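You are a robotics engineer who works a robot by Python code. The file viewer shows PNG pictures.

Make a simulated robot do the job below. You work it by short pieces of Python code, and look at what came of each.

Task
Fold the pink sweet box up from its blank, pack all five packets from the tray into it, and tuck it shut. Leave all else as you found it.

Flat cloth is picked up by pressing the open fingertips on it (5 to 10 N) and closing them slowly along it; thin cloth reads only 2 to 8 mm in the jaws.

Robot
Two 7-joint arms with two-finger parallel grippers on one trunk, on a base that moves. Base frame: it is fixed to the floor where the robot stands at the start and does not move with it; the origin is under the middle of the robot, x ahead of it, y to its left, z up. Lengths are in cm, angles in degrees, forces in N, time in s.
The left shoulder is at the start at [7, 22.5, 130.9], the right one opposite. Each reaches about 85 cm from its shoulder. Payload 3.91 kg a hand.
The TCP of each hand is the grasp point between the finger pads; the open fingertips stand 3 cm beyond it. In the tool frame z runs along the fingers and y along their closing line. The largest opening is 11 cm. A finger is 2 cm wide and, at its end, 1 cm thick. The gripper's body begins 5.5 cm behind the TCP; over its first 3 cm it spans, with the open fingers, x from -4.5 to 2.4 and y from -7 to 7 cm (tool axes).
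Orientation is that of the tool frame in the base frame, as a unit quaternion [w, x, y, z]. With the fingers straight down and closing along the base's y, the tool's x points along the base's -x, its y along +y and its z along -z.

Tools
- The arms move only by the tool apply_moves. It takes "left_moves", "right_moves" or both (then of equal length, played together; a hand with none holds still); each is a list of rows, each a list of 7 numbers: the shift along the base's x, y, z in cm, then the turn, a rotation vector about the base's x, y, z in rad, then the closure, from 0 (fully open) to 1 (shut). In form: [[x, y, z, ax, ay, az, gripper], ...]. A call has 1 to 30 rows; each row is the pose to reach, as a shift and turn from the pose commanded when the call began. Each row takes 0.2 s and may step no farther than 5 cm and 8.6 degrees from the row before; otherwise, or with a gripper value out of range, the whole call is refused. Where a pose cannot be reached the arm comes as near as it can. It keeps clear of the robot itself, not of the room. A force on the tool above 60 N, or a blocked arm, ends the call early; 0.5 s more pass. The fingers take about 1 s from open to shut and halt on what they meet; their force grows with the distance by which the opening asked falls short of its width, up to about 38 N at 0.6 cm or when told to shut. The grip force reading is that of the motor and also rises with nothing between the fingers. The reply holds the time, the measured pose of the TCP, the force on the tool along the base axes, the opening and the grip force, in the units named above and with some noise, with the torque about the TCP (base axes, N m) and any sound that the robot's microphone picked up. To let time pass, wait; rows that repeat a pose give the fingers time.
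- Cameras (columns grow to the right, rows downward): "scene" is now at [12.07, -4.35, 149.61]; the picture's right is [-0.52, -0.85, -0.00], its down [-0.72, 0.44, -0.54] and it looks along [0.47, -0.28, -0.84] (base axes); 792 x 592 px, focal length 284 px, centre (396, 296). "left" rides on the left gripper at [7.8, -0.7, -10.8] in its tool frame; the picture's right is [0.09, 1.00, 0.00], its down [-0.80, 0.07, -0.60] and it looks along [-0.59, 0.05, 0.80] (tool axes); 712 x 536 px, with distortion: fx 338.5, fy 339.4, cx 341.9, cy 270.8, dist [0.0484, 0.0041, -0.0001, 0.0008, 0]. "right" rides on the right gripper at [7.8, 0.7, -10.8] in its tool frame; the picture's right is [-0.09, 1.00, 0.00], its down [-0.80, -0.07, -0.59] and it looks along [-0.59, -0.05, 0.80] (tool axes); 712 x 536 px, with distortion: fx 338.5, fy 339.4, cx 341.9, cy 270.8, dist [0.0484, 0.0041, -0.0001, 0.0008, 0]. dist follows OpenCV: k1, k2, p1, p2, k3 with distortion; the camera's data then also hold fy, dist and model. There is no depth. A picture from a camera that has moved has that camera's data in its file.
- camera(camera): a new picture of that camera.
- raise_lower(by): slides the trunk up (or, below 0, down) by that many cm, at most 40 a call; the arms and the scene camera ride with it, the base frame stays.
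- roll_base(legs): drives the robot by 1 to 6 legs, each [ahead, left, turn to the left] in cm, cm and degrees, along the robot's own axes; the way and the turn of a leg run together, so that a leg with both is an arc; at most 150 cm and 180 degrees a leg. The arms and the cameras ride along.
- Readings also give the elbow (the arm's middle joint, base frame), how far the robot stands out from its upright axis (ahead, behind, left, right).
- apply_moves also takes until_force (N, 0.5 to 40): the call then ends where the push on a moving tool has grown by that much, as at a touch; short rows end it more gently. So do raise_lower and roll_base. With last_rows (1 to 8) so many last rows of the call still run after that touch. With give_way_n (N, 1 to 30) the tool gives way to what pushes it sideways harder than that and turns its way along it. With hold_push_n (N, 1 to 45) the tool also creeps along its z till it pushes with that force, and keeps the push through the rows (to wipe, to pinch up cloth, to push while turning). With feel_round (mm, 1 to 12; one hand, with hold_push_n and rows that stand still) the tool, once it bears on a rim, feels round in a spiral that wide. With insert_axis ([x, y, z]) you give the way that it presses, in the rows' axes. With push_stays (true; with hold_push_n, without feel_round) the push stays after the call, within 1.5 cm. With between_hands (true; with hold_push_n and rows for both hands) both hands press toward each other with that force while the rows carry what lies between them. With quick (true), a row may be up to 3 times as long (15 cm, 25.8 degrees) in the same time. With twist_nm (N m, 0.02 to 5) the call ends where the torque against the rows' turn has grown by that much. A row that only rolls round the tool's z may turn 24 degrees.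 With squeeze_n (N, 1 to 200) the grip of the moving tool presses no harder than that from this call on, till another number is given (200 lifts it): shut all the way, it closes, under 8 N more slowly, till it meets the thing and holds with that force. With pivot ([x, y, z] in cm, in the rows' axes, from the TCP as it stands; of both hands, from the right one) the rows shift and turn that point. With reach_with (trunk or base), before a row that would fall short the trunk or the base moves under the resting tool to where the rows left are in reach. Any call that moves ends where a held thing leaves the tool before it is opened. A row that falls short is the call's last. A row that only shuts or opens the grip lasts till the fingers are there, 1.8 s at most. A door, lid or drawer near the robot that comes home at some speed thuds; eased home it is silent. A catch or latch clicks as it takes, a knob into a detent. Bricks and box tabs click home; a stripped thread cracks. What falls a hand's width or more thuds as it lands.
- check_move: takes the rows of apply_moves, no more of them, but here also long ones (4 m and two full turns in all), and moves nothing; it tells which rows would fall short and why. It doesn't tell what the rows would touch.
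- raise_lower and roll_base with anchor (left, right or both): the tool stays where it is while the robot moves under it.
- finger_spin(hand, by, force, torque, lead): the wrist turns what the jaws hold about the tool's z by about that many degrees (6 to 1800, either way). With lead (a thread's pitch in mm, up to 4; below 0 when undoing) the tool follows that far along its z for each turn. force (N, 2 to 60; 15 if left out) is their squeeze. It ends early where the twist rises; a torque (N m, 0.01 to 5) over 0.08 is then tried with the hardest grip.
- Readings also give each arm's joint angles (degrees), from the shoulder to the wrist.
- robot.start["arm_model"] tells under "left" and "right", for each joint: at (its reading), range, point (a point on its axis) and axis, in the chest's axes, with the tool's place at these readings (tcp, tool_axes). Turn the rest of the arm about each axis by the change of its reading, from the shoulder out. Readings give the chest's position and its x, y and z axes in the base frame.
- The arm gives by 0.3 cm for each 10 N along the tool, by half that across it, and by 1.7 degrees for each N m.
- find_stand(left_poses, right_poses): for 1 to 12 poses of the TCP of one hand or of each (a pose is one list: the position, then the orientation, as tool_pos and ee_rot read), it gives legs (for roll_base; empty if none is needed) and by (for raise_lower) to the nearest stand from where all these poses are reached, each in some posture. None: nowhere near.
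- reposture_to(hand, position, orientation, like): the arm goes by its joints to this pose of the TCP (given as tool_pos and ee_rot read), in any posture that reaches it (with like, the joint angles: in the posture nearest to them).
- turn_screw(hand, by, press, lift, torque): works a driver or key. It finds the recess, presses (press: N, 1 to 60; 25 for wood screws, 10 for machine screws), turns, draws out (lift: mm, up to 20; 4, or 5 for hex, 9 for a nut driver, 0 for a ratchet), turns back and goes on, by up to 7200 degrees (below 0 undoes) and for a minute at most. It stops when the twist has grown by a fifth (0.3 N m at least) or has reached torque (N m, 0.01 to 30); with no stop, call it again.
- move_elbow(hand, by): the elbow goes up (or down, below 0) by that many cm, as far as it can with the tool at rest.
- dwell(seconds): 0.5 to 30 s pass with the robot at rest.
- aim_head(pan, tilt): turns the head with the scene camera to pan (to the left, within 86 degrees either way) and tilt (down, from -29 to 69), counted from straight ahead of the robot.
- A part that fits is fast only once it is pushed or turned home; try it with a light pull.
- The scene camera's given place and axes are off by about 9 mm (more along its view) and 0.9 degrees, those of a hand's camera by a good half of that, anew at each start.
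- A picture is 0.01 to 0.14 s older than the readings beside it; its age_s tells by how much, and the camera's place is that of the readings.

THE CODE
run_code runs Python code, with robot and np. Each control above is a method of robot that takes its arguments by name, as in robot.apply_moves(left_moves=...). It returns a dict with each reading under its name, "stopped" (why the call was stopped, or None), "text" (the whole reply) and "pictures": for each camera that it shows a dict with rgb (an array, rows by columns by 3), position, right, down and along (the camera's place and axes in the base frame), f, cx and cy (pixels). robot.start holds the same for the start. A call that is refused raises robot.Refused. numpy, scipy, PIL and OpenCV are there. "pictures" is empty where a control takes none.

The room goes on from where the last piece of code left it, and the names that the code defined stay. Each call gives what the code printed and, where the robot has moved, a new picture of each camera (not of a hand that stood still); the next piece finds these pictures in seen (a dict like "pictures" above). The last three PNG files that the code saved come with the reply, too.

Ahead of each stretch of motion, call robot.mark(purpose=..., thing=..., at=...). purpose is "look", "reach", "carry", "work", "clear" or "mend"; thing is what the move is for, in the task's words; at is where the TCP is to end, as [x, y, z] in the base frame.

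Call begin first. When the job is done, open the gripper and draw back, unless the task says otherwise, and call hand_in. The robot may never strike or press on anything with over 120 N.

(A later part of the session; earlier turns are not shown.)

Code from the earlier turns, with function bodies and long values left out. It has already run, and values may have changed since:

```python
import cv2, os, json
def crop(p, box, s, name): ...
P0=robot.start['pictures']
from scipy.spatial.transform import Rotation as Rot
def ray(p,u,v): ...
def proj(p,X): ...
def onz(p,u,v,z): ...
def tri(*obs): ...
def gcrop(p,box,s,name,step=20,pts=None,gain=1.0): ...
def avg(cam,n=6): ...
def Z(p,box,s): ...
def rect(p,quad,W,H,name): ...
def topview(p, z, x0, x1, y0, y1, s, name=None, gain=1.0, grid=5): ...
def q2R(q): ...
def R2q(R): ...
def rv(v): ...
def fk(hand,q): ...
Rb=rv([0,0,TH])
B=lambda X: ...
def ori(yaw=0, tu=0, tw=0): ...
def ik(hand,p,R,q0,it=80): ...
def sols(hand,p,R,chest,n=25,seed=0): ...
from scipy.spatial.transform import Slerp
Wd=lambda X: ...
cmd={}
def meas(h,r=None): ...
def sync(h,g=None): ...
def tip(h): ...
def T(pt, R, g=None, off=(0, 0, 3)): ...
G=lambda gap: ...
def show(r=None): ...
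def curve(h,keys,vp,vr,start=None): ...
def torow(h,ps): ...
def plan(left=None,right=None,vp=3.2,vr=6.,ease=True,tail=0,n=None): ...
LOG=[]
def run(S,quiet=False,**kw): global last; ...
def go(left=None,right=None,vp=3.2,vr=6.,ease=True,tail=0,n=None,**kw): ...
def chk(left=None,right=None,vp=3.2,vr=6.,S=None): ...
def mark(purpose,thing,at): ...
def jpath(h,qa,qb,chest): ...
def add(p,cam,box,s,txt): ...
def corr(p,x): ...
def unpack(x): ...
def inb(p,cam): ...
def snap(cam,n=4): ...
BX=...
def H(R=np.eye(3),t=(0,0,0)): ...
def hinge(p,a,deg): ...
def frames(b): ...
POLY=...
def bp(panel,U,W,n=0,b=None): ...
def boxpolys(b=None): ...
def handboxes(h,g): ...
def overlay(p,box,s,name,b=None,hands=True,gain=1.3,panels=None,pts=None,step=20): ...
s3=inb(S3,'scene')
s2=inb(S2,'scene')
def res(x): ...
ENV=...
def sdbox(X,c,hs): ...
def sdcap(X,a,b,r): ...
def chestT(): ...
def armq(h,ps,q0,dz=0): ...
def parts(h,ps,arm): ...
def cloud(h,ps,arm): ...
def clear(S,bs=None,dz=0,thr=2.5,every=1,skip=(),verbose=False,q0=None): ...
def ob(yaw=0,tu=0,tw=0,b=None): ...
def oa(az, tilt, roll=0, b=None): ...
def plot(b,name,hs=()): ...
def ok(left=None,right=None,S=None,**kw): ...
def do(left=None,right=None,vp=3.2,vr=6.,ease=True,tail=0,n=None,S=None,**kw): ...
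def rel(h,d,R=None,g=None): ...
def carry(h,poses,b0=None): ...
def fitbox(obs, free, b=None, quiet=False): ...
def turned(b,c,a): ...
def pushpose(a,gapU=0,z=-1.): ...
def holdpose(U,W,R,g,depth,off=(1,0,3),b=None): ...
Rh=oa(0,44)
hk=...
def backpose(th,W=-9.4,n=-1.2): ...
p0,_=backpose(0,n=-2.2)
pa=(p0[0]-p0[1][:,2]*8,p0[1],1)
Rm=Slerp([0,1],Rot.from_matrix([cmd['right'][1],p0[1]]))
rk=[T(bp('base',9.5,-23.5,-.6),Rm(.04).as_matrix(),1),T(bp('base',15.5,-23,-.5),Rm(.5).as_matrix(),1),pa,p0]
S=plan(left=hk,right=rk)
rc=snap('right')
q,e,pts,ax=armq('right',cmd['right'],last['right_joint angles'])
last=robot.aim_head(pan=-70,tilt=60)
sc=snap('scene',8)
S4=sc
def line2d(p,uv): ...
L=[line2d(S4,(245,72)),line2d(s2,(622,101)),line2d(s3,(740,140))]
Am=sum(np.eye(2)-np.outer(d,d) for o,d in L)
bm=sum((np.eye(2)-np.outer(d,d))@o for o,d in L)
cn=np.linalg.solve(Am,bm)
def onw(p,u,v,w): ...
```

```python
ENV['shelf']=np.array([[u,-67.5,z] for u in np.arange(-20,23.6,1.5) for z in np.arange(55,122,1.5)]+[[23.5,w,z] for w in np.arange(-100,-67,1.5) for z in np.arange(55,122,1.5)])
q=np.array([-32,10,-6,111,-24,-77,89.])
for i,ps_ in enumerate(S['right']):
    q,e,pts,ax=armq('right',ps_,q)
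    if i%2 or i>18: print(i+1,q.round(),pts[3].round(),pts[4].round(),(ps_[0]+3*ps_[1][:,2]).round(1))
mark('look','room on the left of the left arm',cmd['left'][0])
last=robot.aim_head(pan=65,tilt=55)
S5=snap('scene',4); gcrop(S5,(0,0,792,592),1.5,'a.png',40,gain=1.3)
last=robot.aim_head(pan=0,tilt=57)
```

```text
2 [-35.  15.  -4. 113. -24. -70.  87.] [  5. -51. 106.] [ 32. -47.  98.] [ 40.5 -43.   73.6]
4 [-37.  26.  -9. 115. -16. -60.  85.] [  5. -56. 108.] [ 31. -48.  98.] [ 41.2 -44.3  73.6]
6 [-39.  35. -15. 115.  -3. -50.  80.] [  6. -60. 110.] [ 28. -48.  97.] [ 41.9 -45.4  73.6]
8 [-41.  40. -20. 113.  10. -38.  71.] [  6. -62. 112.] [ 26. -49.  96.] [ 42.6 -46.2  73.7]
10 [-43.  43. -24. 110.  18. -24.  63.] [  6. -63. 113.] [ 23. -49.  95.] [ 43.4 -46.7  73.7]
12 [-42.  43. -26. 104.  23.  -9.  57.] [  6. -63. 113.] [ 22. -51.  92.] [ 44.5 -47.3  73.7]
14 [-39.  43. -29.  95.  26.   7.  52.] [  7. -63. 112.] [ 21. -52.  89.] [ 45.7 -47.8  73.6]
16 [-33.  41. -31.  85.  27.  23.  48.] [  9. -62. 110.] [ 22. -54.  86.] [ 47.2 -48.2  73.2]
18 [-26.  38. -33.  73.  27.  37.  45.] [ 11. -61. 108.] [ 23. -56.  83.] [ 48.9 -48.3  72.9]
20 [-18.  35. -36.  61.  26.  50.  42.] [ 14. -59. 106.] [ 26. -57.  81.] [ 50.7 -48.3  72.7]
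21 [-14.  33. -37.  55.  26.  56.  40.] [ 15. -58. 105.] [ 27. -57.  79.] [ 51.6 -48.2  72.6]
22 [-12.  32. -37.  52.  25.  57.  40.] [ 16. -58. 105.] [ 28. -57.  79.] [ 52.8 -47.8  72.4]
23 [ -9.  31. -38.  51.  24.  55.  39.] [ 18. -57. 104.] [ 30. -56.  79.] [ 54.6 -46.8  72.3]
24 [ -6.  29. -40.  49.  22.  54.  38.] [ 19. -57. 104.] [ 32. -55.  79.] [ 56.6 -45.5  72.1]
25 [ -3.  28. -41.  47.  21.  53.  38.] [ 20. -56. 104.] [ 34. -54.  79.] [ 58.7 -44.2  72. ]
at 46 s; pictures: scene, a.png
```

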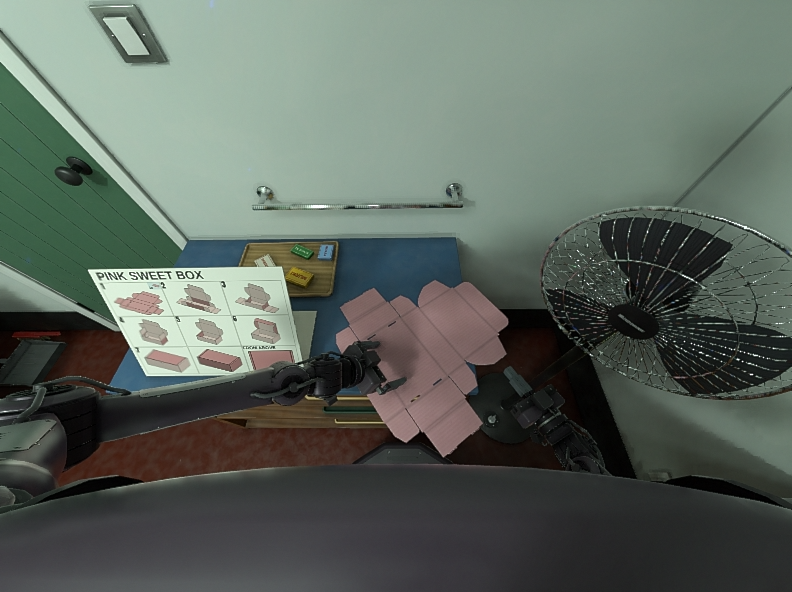

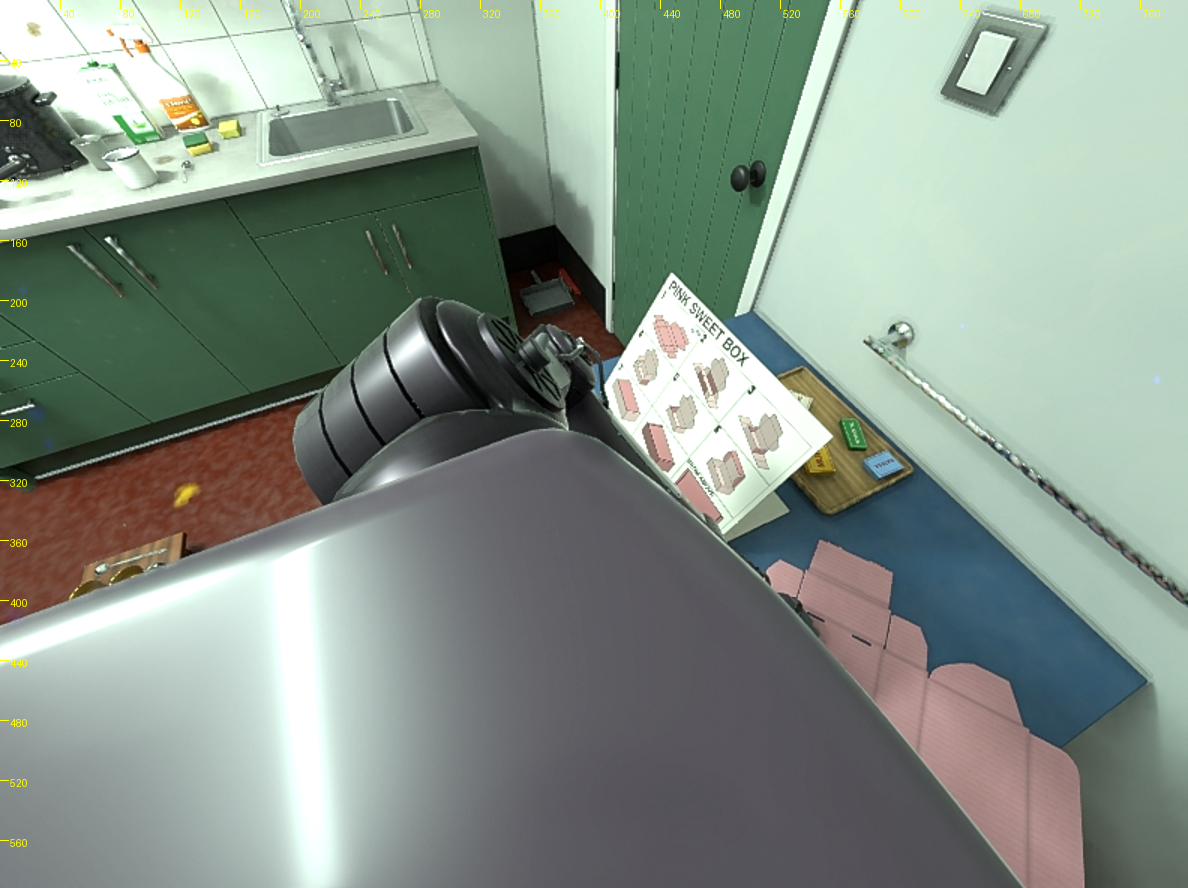

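```python
fs=sorted(os.listdir('pics'),key=lambda f:os.path.getmtime('pics/'+f)); print(len(fs),fs[-8:])
print('left table',onz(S5,124,356,75),onz(S5,124,356,45))
st=[l for l in LOG if abs(l['clock']-34.7)<.06][0]
def campose(h,st):
    # nominal hand camera from a reading
    R_=q2R(st[h+'_ee_rot']); R0_=q2R(robot.start[h+'_ee_rot']); p=dict(P0[h]); D=R_@R0_.T
    p['position']=np.array(st[h+'_tool_pos'])+D@(np.array(P0[h]['position'])-robot.start[h+'_tool_pos'])
    for k in('right','down','along'): p[k]=D@P0[h][k]
    return inb(p,h)
pc=campose('right',st); print(pc['position'])
print('foot',onz(pc,200,68,0),onz(pc,205,90,0),'back foot',onz(pc,155,235,0))
for u,v in((0,143),(0,197),(100,98),(100,130)):
    o,d=ray(pc,u,v); print((u,v),[(o+d*(uu-o[0])/d[0]).round(1) for uu in(19,23)])
```

```text
374 ['001_scene.json', '119_left.json', '046_right.json', '000_right.json', '008_right.png', '082_scene.json', '045_right.png', '085_scene.json']
left table [-35.03  48.22  75.  ] [-58.53  73.4   45.  ]
[ 36.41 -33.07  87.42]
foot [ 15.08 -55.67   0.  ] [ 17.11 -59.29   0.  ] back foot [  14.97 -103.36   -0.  ]
(0, 143) [array([ 19. , -51.9,  60.8]), array([ 23. , -47.5,  66.9])]
(0, 197) [array([ 19. , -56.6,  60.9]), array([ 23. , -51.2,  67. ])]
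(100, 98) [array([ 19. , -50.8,  48.2]), array([ 23. , -46.7,  57.2])]
(100, 130) [array([ 19. , -54.5,  47.5]), array([ 23. , -49.6,  56.7])]
at 46 s; pictures: none, as the robot has not moved
```

```python
print('worktop back edge',onw(S4,575,236,-106.5),onw(S4,770,283,-106.5))
wt=onw(S4,575,236,-106.5)[2]
ENV['shelf']=np.vstack([ENV['shelf'],[[u,w,80.5] for u in np.arange(-10,24.1,1.) for w in np.arange(-68,-51.9,1.)],[[u,w,z] for z in np.arange(55,80,2.) for u,w in [(24,w) for w in np.arange(-68,-51.9,1.)]+[(u,-52) for u in np.arange(-10,24,1.)]]])
for h in cmd: sync(h)
cmd['right'][2]=1.
clear({'right':[cmd['right']]})
def backpose(th,W=-9.4,n=-1.2):
    b=dict(BX,K=th); I=lambda v:np.interp(th,[0,30,60,90,135],v)
    R=oa(I([83,86,95,92,90]),I([82,82,78,73,62])); return T(bp('K',6.65+I([14.8,13.2,11,10,10]),W,n,b),R,1),b
p0,_=backpose(0,n=-2.4)
rk=[T(bp('base',21.3,-16.3,-2.0),oa(82,76),1),p0]
S=plan(left=[hk[-1]],right=rk,vp=1.5); q=clear(S,skip=('base',)); print(ok(S=S))
ps=[backpose(t) for t in np.arange(0,136,9)]
clear({'right':[x[0] for x in ps]},[x[1] for x in ps],q0=q,skip=('base',))
print(np.linalg.inv(frames(BX)['base'])@np.r_[tip('right'),1])
```

```text
worktop back edge [ -10.75 -106.5    75.53] [ -64.47 -106.5    75.32]
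right margin (45, 'j1', 0) q end [-21.  37. -34.  66.  25.  47.  41.]
     shelf {'j6': (2.2, 0), 'j5': (-3.3, 0), 'fore': (-1.7, 0), 'elbow': (1.7, 0)}
left margin (47, 'j4', 0) q end [ 29.  44. -88.  96.  -2. -17.  45.]
     bench {'tip': (-0.2, 7), 'cam': (2.0, 7), 'fing': (0.9, 7)}
right margin (47, 'j1', 0) q end [ -5.  30. -40.  54.  19.  45.  36.]
     bench {'body': (1.9, 7)}
     benchside {'body': (2.0, 7)}
     dR {'fing': (0.5, 7), 'body': (2.1, 7)}
     eKR {'body': (2.0, 7)}
     shelf {'j5': (-2.5, 0), 'fore': (-0.9, 0), 'elbow': (1.2, 1)}
True
right margin (31, 'j4', 14) q end [-23.  45. -50. 113.  21.  -6.  18.]
     bench {'body': (1.9, 0)}
     benchside {'body': (2.1, 0)}
     dR {'tip': (-0.2, 4), 'fing': (-0.7, 6), 'body': (1.0, 12)}
     eKR {'body': (1.7, 2)}
     lid {'tip': (-0.1, 7)}
     shelf {'elbow': (-4.1, 9), 'fore': (-2.6, 9)}
[ 20.45 -18.27  -0.29   1.  ]
at 46 s; pictures: scene
```

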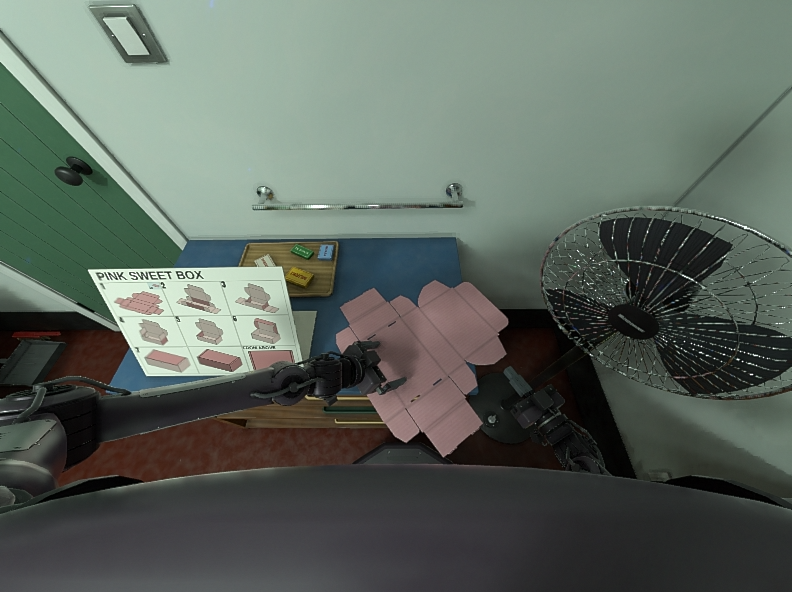

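```python
ENV['shelf']=np.array([[u,-67.5,z] for u in np.arange(-20,23.6,1.5) for z in np.arange(55,122,1.5)]+[[23.5,w,z] for w in np.arange(-100,-67,1.5) for z in np.arange(55,122,1.5)]+[[u,w,76] for u in np.arange(-10,24.1,1.) for w in np.arange(-68,-52.9,1.)]+[[u,w,z] for z in np.arange(55,76,2.) for u,w in [(24,w) for w in np.arange(-68,-52.9,1.)]+[(u,-53) for u in np.arange(-10,24,1.)]])
SH=np.zeros(3)
def chestT(): return B(last['chest position'])+SH, Rb.T@np.array(last['chest axes']).T
def shifted(d):
    global SH
    q={h:np.array(last[h+'_joint angles']) for h in cmd}
    for a in np.linspace(0,1,8):
        SH=np.array(d,float)*a
        for h in cmd: q[h],e,pts,_=armq(h,cmd[h],q[h])
    return q
for d in([0,9,0],[0,12,0]):
    print(d); q=shifted(d); clear({'right':[cmd['right']]},q0=q)
    q=clear(S,skip=('base','dR','eKR'),q0=q)
    clear({'right':[x[0] for x in ps]},[x[1] for x in ps],q0=q,skip=('base','dR','eKR','lid'))
SH=np.zeros(3)
```

```text
[0, 9, 0]
right margin (48, 'j1', 0) q end [-18.  40. -29.  54.  23.  58.  47.]
     shelf {'j6': (2.2, 0), 'j5': (1.1, 0), 'fore': (2.3, 0)}
left margin (53, 'j4', 1) q end [ 29.  31. -88.  90.  -2. -25.  45.]
     bench {'tip': (-0.2, 7), 'cam': (2.0, 7), 'fing': (0.9, 7)}
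right margin (41, 'j4', 7) q end [ -2.  33. -37.  43.  17.  55.  41.]
     bench {'body': (1.9, 7)}
     benchside {'body': (2.0, 7)}
     shelf {'j5': (1.5, 0)}
right margin (31, 'j4', 15) q end [-29.  59. -43. 113.  21.   3.  29.]
     bench {'body': (1.9, 0)}
     benchside {'body': (2.1, 0)}
     shelf {'elbow': (1.9, 11)}
[0, 12, 0]
right margin (47, 'j4', 0) q end [-16.  40. -28.  49.  21.  62.  49.]
     shelf {'j6': (2.2, 0), 'j5': (1.3, 0), 'fore': (2.5, 0)}
left margin (49, 'j2', 7) q end [ 29.  26. -88.  87.  -2. -27.  45.]
     bench {'tip': (-0.2, 7), 'cam': (2.0, 7), 'fing': (0.9, 7)}
right margin (35, 'j4', 7) q end [  0.  33. -36.  37.  16.  60.  43.]
     bench {'body': (1.9, 7)}
     benchside {'body': (2.0, 7)}
     shelf {'j5': (1.7, 0)}
right margin (32, 'j4', 15) q end [-31.  63. -41. 112.  22.   6.  33.]
     bench {'body': (1.9, 0)}
     benchside {'body': (2.1, 0)}
at 46 s; pictures: none, as the robot has not moved
```

```python
mark('reach','lid and back wall of the pink blank',p0[0])
do(right=rk,vp=1.6)
assert not last['stopped']
mark('mend','stand farther from the shelf on the right',p0[0])
last=robot.roll_base(legs=[[0,9,0]],anchor='both'); show(); print(B(last['chest position']))
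for h in cmd: print(h,cmd[h][0],meas(h)[0])
q={h:np.array(last[h+'_joint angles']) for h in cmd}
qq=q['right'].copy()
for j2 in(33,24,16,8):
    s_=qq.copy(); s_[1]=j2; s_[4]-=(qq[1]-j2)*1.5; r_=armq('right',cmd['right'],s_); print(r_[0].round(),r_[2][3].round(1))
    clear({'right':[x[0] for x in ps]},[x[1] for x in ps],q0={'right':r_[0]},skip=('base','dR','eKR','lid','bench','benchside'),thr=6,every=2) if j2 in(33,16) else None
```

```text
t 48.0 stopped: None
  left tip [ 52.47 -17.88  75.13] z [ 0.39 -0.57 -0.72] F [-0.63  0.03  0.  ] M [ 0.   -0.04  0.02] gap 11.0 0.1 q [ 29  46 -88  98  -3 -17  45] elb [ 31.  22. 111.]
  right tip [ 58.62 -44.03  71.92] z [ 0.87  0.46 -0.14] F [-0.96  0.46 -0.4 ] M [ 0.03 -0.02  0.  ] gap 0.01 29.3 q [ -6  30 -39  56  19  44  35] elb [ 19. -57. 104.]
  > right joints allow a turn about the tool's z of: [230.0, -280.0]
  > stops so far: 1
t 50.6 stopped: None
  left tip [ 52.56 -18.25  75.09] z [ 0.4  -0.57 -0.72] F [ 0.15 -0.17 -0.3 ] M [ 0.04  0.01 -0.02] gap 11.0 0.0 q [ 30  32 -88  92  -3 -26  45] elb [ 33.  25. 108.]
  right tip [ 58.63 -44.46  71.81] z [ 0.88  0.46 -0.14] F [-0.37  0.21 -0.2 ] M [0.   0.   0.03] gap 0.01 29.8 q [ -4  34 -35  46  16  54  39] elb [ 20. -50. 105.]
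  > stops so far: 1
[ 13.4  -12.24 130.72]
left [ 51.27 -16.2   77.29] [ 51.37 -16.54  77.25]
right [ 56.03 -45.57  72.24] [ 56.   -45.85  72.23]
[ -3.  33. -35.  45.  15.  55.  39.] [ 20.4 -49.9 105. ]
right margin (31, 'j4', 14) q end [-31.  57. -40. 113.  19.   2.  27.]
     fan {'fing': (12.7, 2), 'body': (6.3, 2), 'body2': (7.8, 2), 'wrist': (9.6, 2), 'j6': (9.5, 2), 'j5': (14.0, 2), 'tip': (14.2, 2), 'brk': (14.6, 2), 'fore': (14.9, 2)}
     iR {'cam': (3.3, 10)}
     oR {'body': (6.0, 2)}
     other {'tip': (6.4, 15), 'fing': (6.7, 15), 'body': (9.3, 15)}
     shelf {'j5': (5.9, 0), 'elbow': (1.9, 12), 'fore': (3.4, 12)}
     tuck {'body': (5.8, 15)}
[ -4.  33. -31.  45.   8.  55.  33.] [ 20.1 -49.7 104.9]
[ -5.  32. -26.  46.   0.  55.  26.] [ 19.8 -49.5 104.8]
right margin (25, 'j1', 15) q end [-41.  47. -24. 113.   6.   4.  20.]
     fan {'fing': (12.7, 2), 'body': (6.3, 2), 'body2': (7.8, 2), 'wrist': (9.6, 2), 'j6': (9.3, 2), 'j5': (13.2, 2), 'fore': (14.0, 2), 'tip': (14.2, 2), 'brk': (14.6, 2)}
     iR {'cam': (3.3, 10)}
     oR {'body': (6.0, 2)}
     other {'tip': (6.4, 15), 'fing': (6.7, 15), 'body': (9.3, 15)}
     shelf {'elbow': (4.4, 8), 'fore': (5.9, 8)}
     tuck {'body': (5.8, 15)}
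[ -5.  31. -21.  45.  -8.  55.  20.] [ 19.7 -49.2 104.6]
at 51 s; pictures: scene, right, left
```

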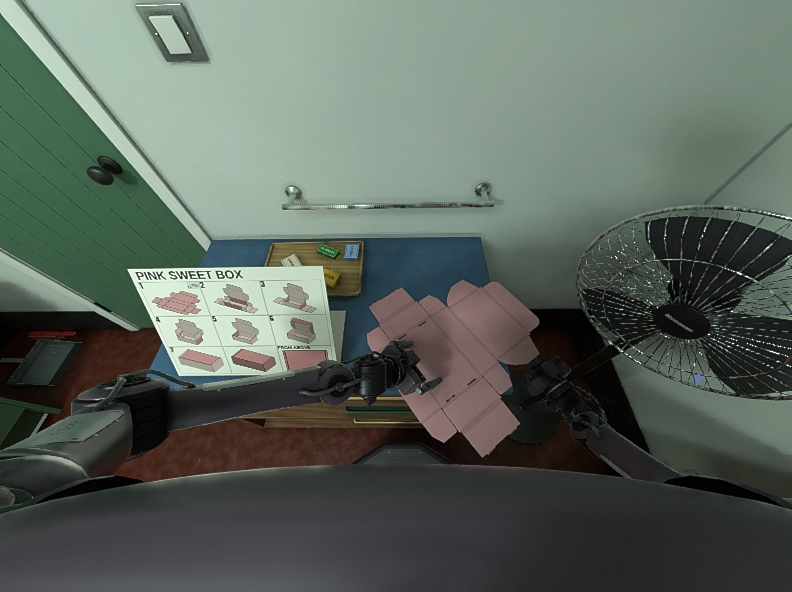

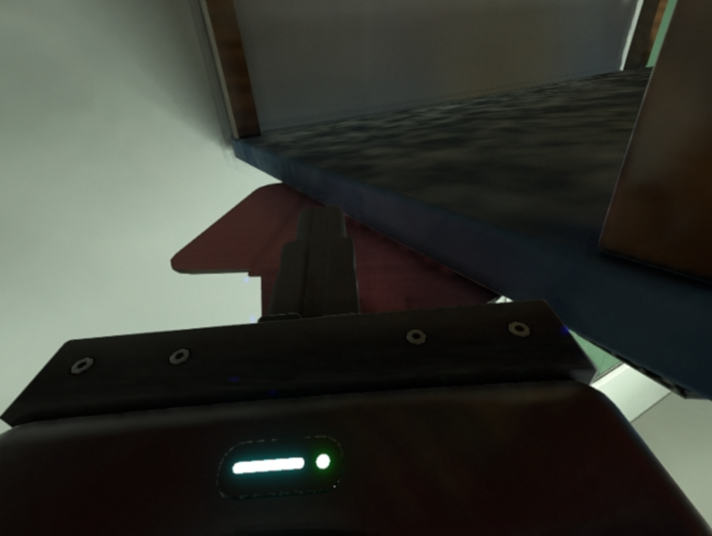

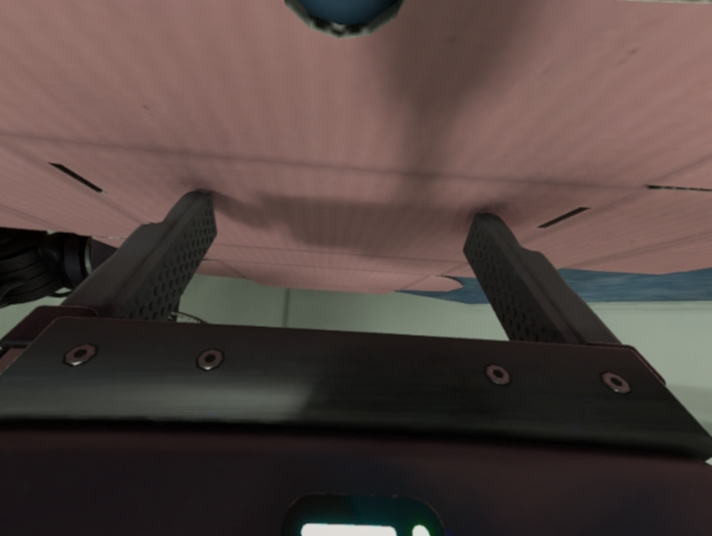

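```python
ENV['shelf'][(ENV['shelf'][:,1]==-67.5),1]=-69.5
for h in cmd: sync(h)
hold=holdpose(-4.3,.9,Rh,0,.55)
mark('work','back wall and lid of the pink box, folding up',backpose(50)[0][0])
do(left=[hold],n=3,tail=1)
do(right=[backpose(t)[0] for t in(0,10,20,30,40,50)],vp=1.4,tail=3)
BX['K']=50
sc=snap('scene'); lc=snap('left'); rc=snap('right')
overlay(sc,(330,230,600,470),4.5,'a.png',hands=False); overlay(lc,(0,0,712,340),2,'b.png',hands=False); overlay(rc,(0,0,712,400),2,'c.png',hands=False)
```

```text
t 51.5 stopped: None
  left tip [ 52.53 -18.09  74.91] z [ 0.4  -0.58 -0.71] F [-3.34 -1.44 11.1 ] M [ 0.01 -0.23 -0.08] gap 10.99 0.0 q [ 29  32 -88  92  -2 -24  44] elb [ 33.  25. 108.]
  right tip [ 58.58 -44.45  71.84] z [ 0.88  0.46 -0.14] F [-0.49  0.28 -0.4 ] M [ 0.02 -0.    0.03] gap 0.01 29.9 q [ -4  34 -35  46  15  54  39] elb [ 20. -50. 105.]
  > left joints allow a turn about the tool's z of: [260.0, -190.0]
  > stops so far: 1
t 54.4 stopped: None
  left tip [ 52.58 -17.95  75.18] z [ 0.4  -0.58 -0.71] F [-3.27 -0.18 12.9 ] M [ 0.01 -0.27 -0.04] gap 10.99 0.1 q [ 29  32 -88  92  -2 -24  44] elb [ 33.  25. 108.]
  right tip [ 55.01 -39.06  82.4 ] z [ 0.78  0.59 -0.18] F [ 0.11 -2.25 -1.1 ] M [ 0.03 -0.    0.01] gap 0.01 29.4 q [-22  55 -32  87  17  37  41] elb [ 15. -58. 113.]
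  > right joints allow a turn about the tool's z of: [190.0, -230.0]
  > stops so far: 1
at 54 s; pictures: scene, right, a.png, b.png, c.png
```

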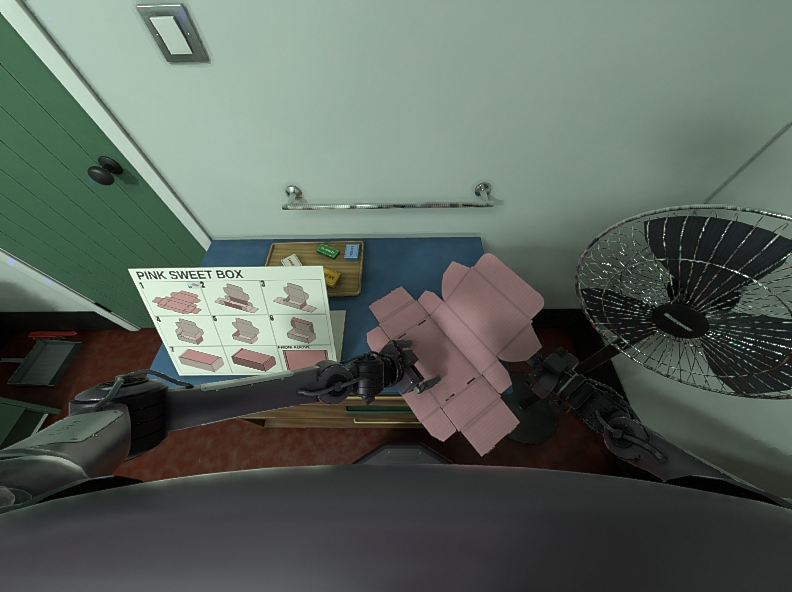

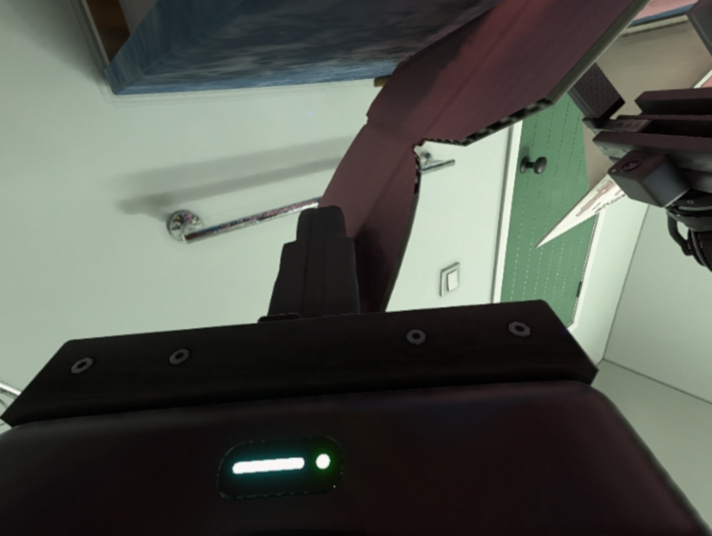

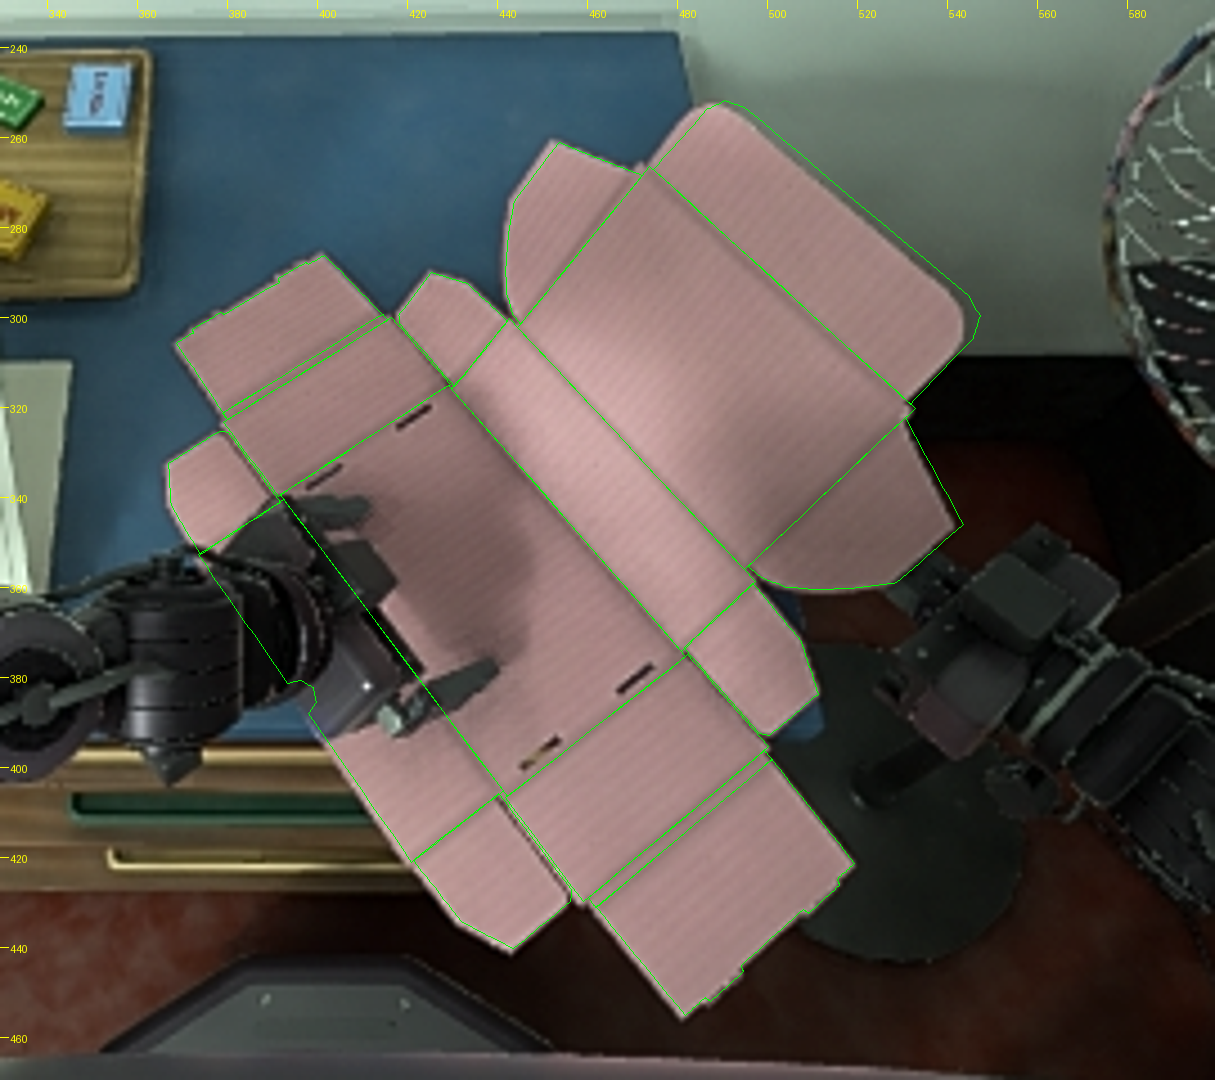

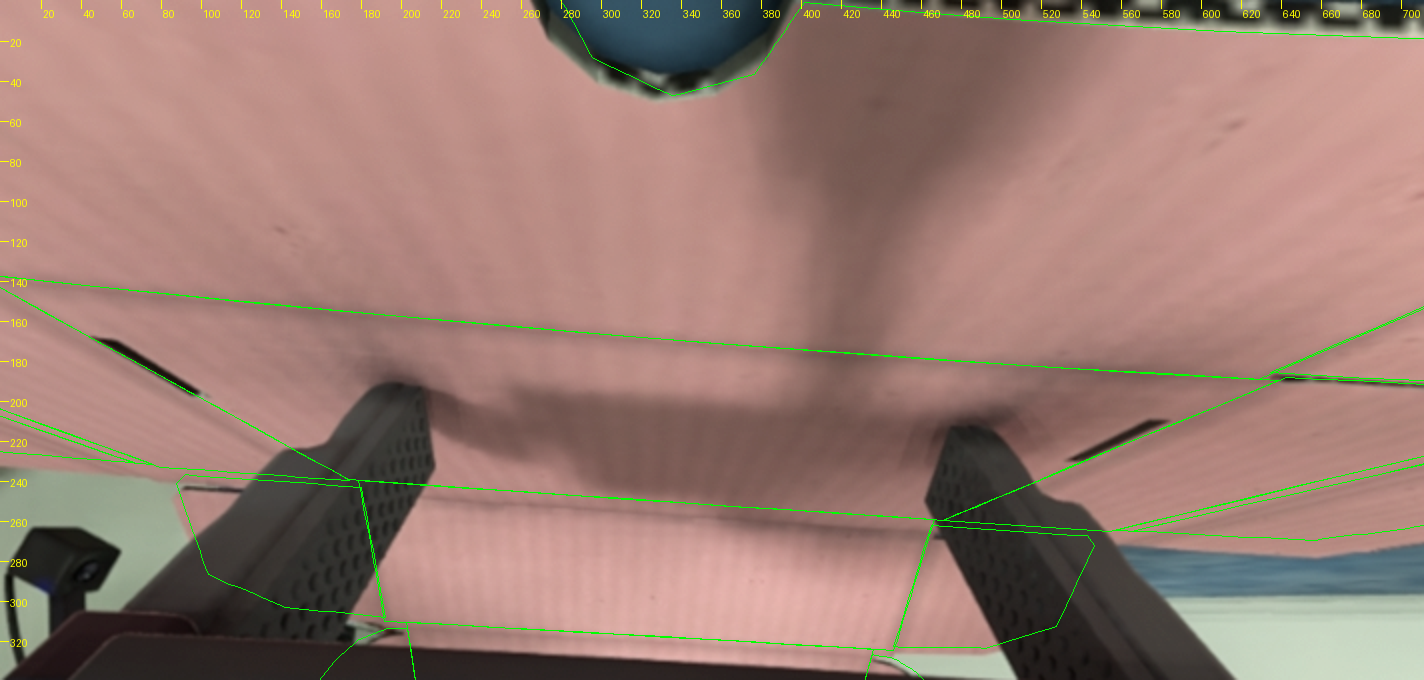

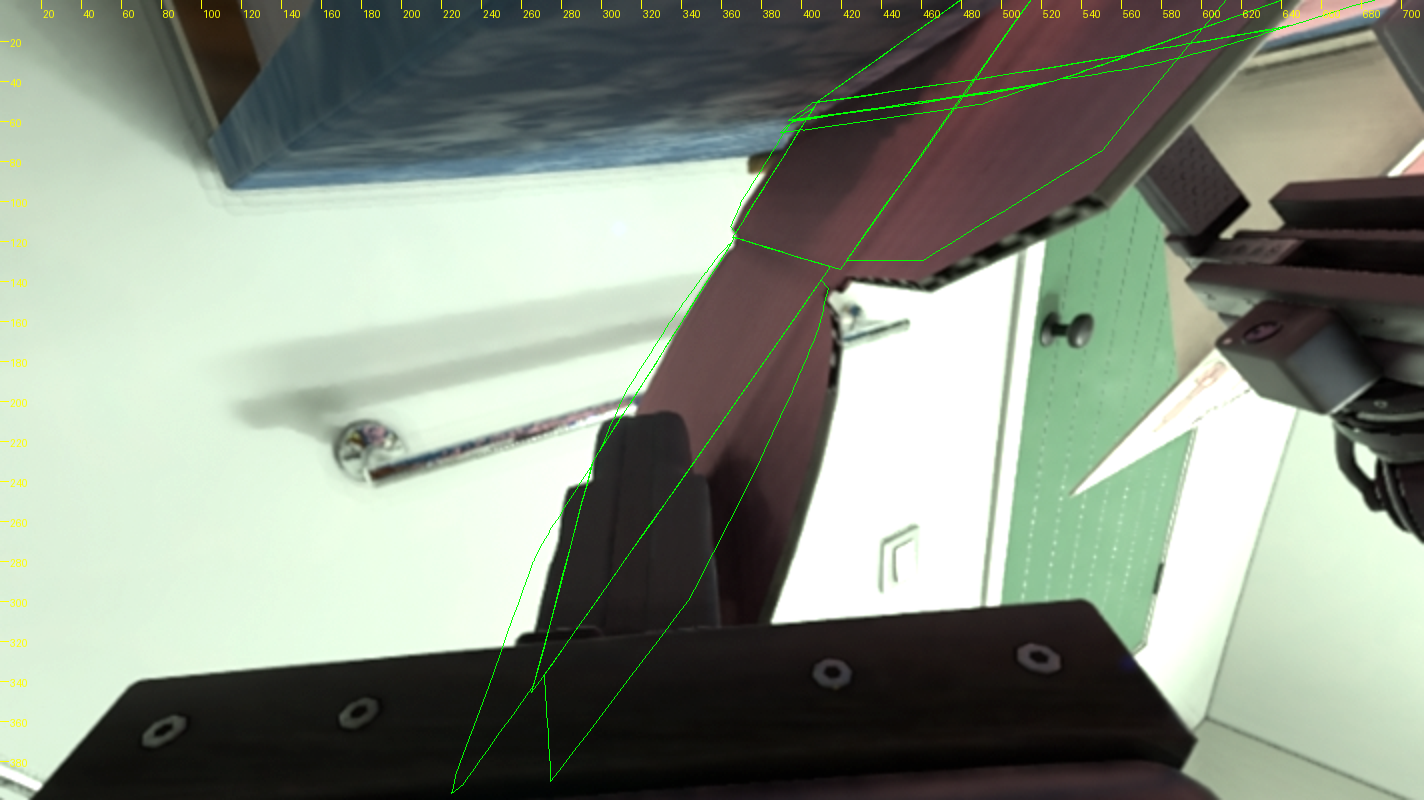

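```python
mark('work','back wall and lid of the pink box, folding up',backpose(112)[0][0])
last=robot.move_elbow(hand='right',by=-4); show()
hold=holdpose(-4.3,.9,Rh,0,.9)
ks=[backpose(t) for t in(60,70,80,90,100,112)]
S=plan(left=[hold,hold,hold,hold],right=[k[0] for k in ks],vp=1.3,tail=4)
S['left']=[hold]*len(S['right'])
clear(S,skip=list(POLY)+['bench'],thr=5)
do(S=S)
BX['K']=112
sc=snap('scene'); rc=snap('right')
overlay(sc,(330,230,600,470),4.5,'a.png',hands=False); overlay(rc,(0,0,712,400),2,'c.png',hands=False)
```

```text
t 55.8 stopped: None
  left tip [ 52.61 -17.92  75.18] z [ 0.4  -0.58 -0.71] F [-4.19 -0.23 13.6 ] M [ 0.04 -0.27 -0.05] gap 10.99 0.1 q [ 29  32 -88  92  -2 -24  44] elb [ 33.  25. 108.]
  right tip [ 55.05 -39.05  82.41] z [ 0.78  0.59 -0.18] F [ 1.79 -1.58 -1.9 ] M [-0.04 -0.03 -0.02] gap 0.01 29.8 q [-30  40  -6  87 -16  37  20] elb [ 10. -54. 110.]
  > stops so far: 1
left margin (54, 'j2', 14) q end [ 29.  31. -88.  89.  -2. -23.  45.]
     benchside {'cam': (3.6, 14)}
right margin (21, 'j1', 14) q end [-45.  38.  -7. 111. -10.  12.  16.]
     fan {'body': (9.7, 0), 'body2': (11.1, 0), 'j6': (10.9, 0)}
t 58.8 stopped: None
  left tip [ 52.63 -18.07  75.02] z [ 0.4  -0.58 -0.71] F [-1.55 -0.02 14.  ] M [-0.05 -0.25 -0.1 ] gap 10.99 0.1 q [ 29  32 -88  91  -2 -24  44] elb [ 33.  25. 108.]
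  right tip [ 48.54 -29.81  83.96] z [ 0.75  0.55 -0.38] F [ 0.57 -2.44 -0.7 ] M [ 0.01 -0.01 -0.04] gap 0.01 29.7 q [-46  38  -6 111 -10  12  15] elb [  4. -52. 113.]
  > left joints allow a turn about the tool's z of: [260.0, -190.0]
  > right joints allow a turn about the tool's z of: [180.0, -210.0]
  > stops so far: 1
at 59 s; pictures: scene, right, a.png, c.png
```

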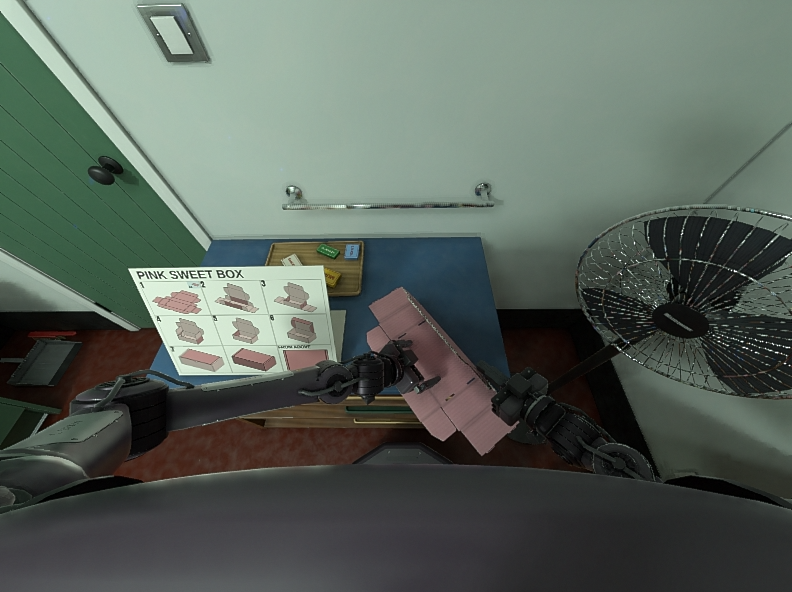

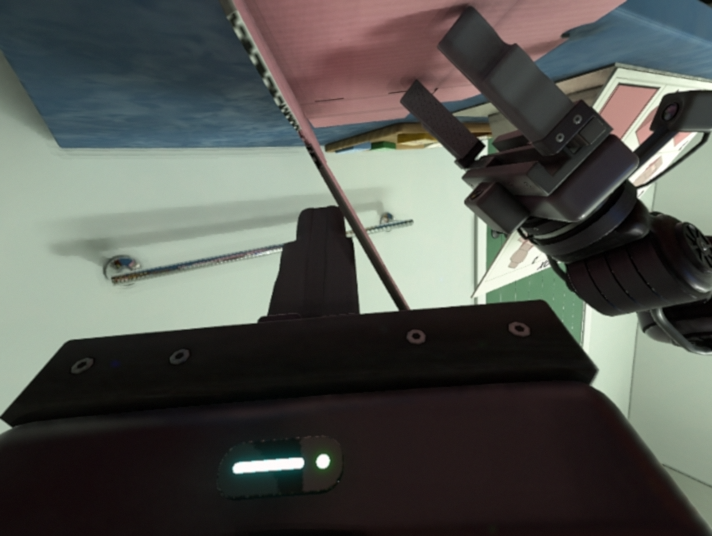

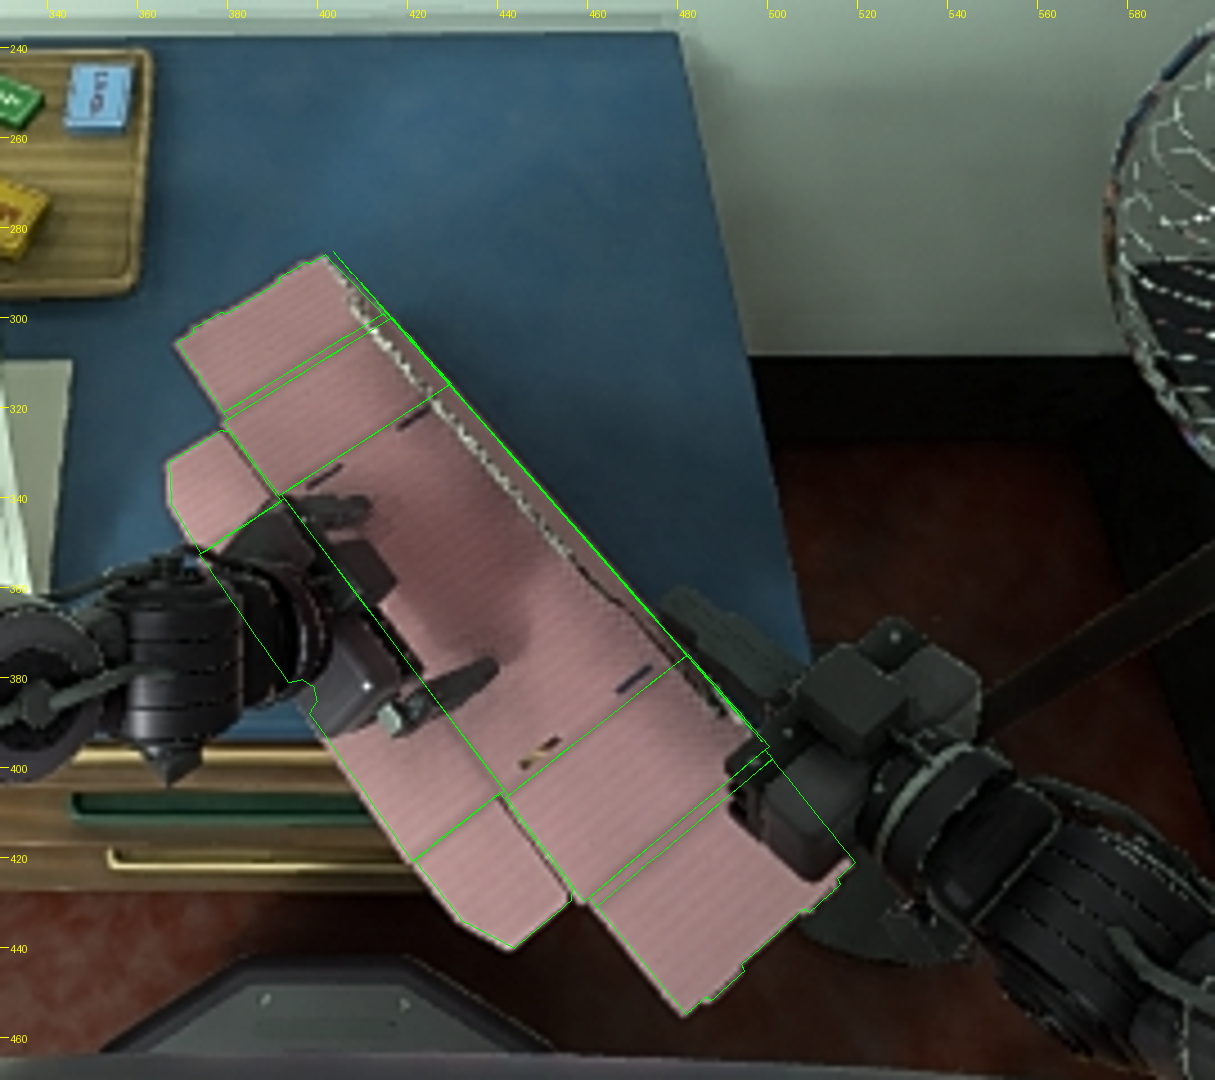

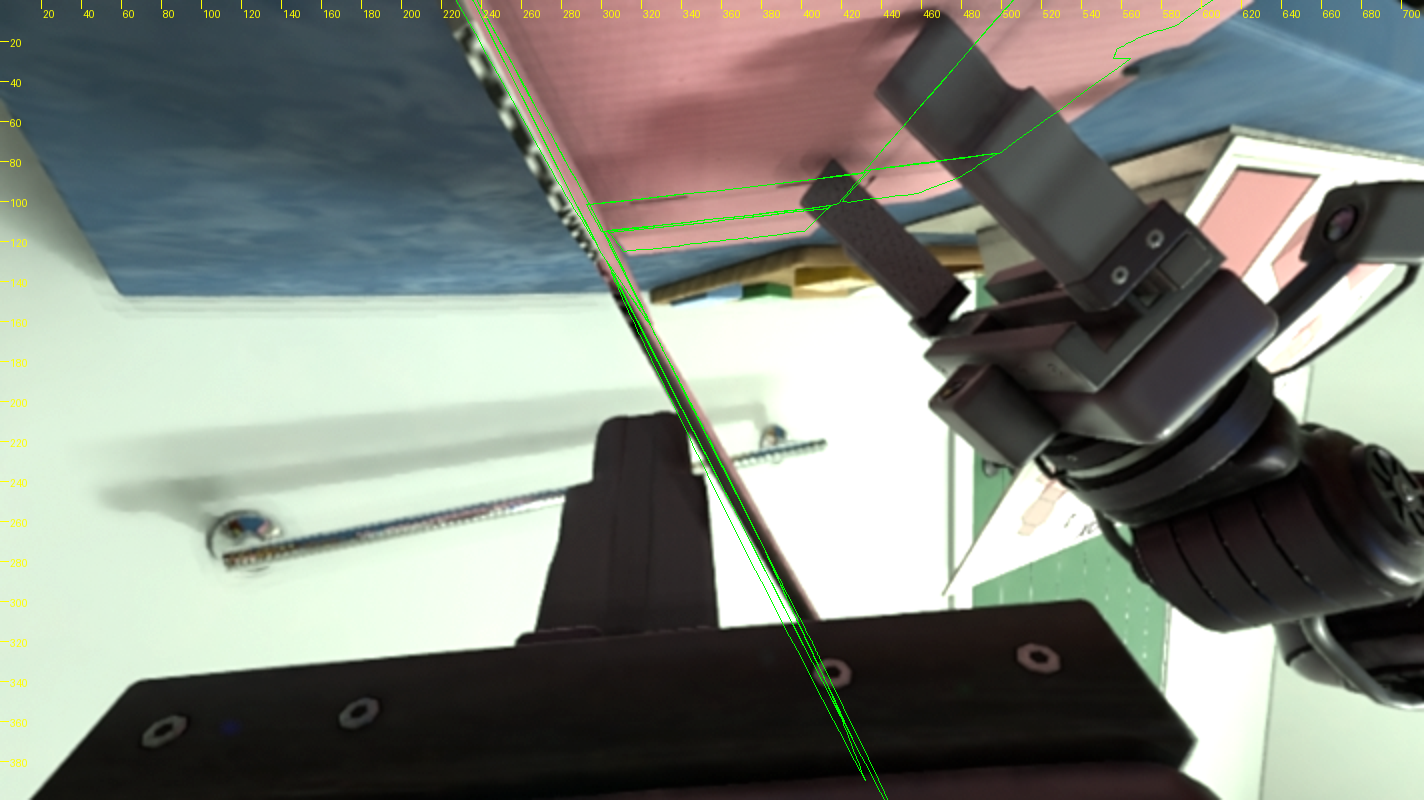

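```python
mark('clear','back wall of the pink box',backpose(76)[0][0])
do(right=[backpose(t)[0] for t in(100,88,76)],vp=1.3,tail=3)
BX['K']=90
sc=snap('scene'); rc=snap('right')
overlay(sc,(330,230,600,470),4.5,'a.png',hands=False); overlay(rc,(0,0,712,400),2,'c.png',hands=False)
```

```text
t 61.3 stopped: None
  left tip [ 52.63 -18.07  75.02] z [ 0.4  -0.58 -0.71] F [-2.53  1.27 14.8 ] M [-0.04 -0.25 -0.12] gap 10.99 0.2 q [ 29  32 -88  91  -2 -24  44] elb [ 33.  25. 108.]
  right tip [ 52.32 -35.05  84.28] z [ 0.76  0.6  -0.25] F [ 0.44 -1.23 -1.1 ] M [-0.02 -0.01 -0.01] gap 0.01 29.5 q [-38  41  -4 100 -14  27  19] elb [  8. -54. 112.]
  > right joints allow a turn about the tool's z of: [190.0, -220.0]
  > stops so far: 1
at 61 s; pictures: scene, right, a.png, c.png
```

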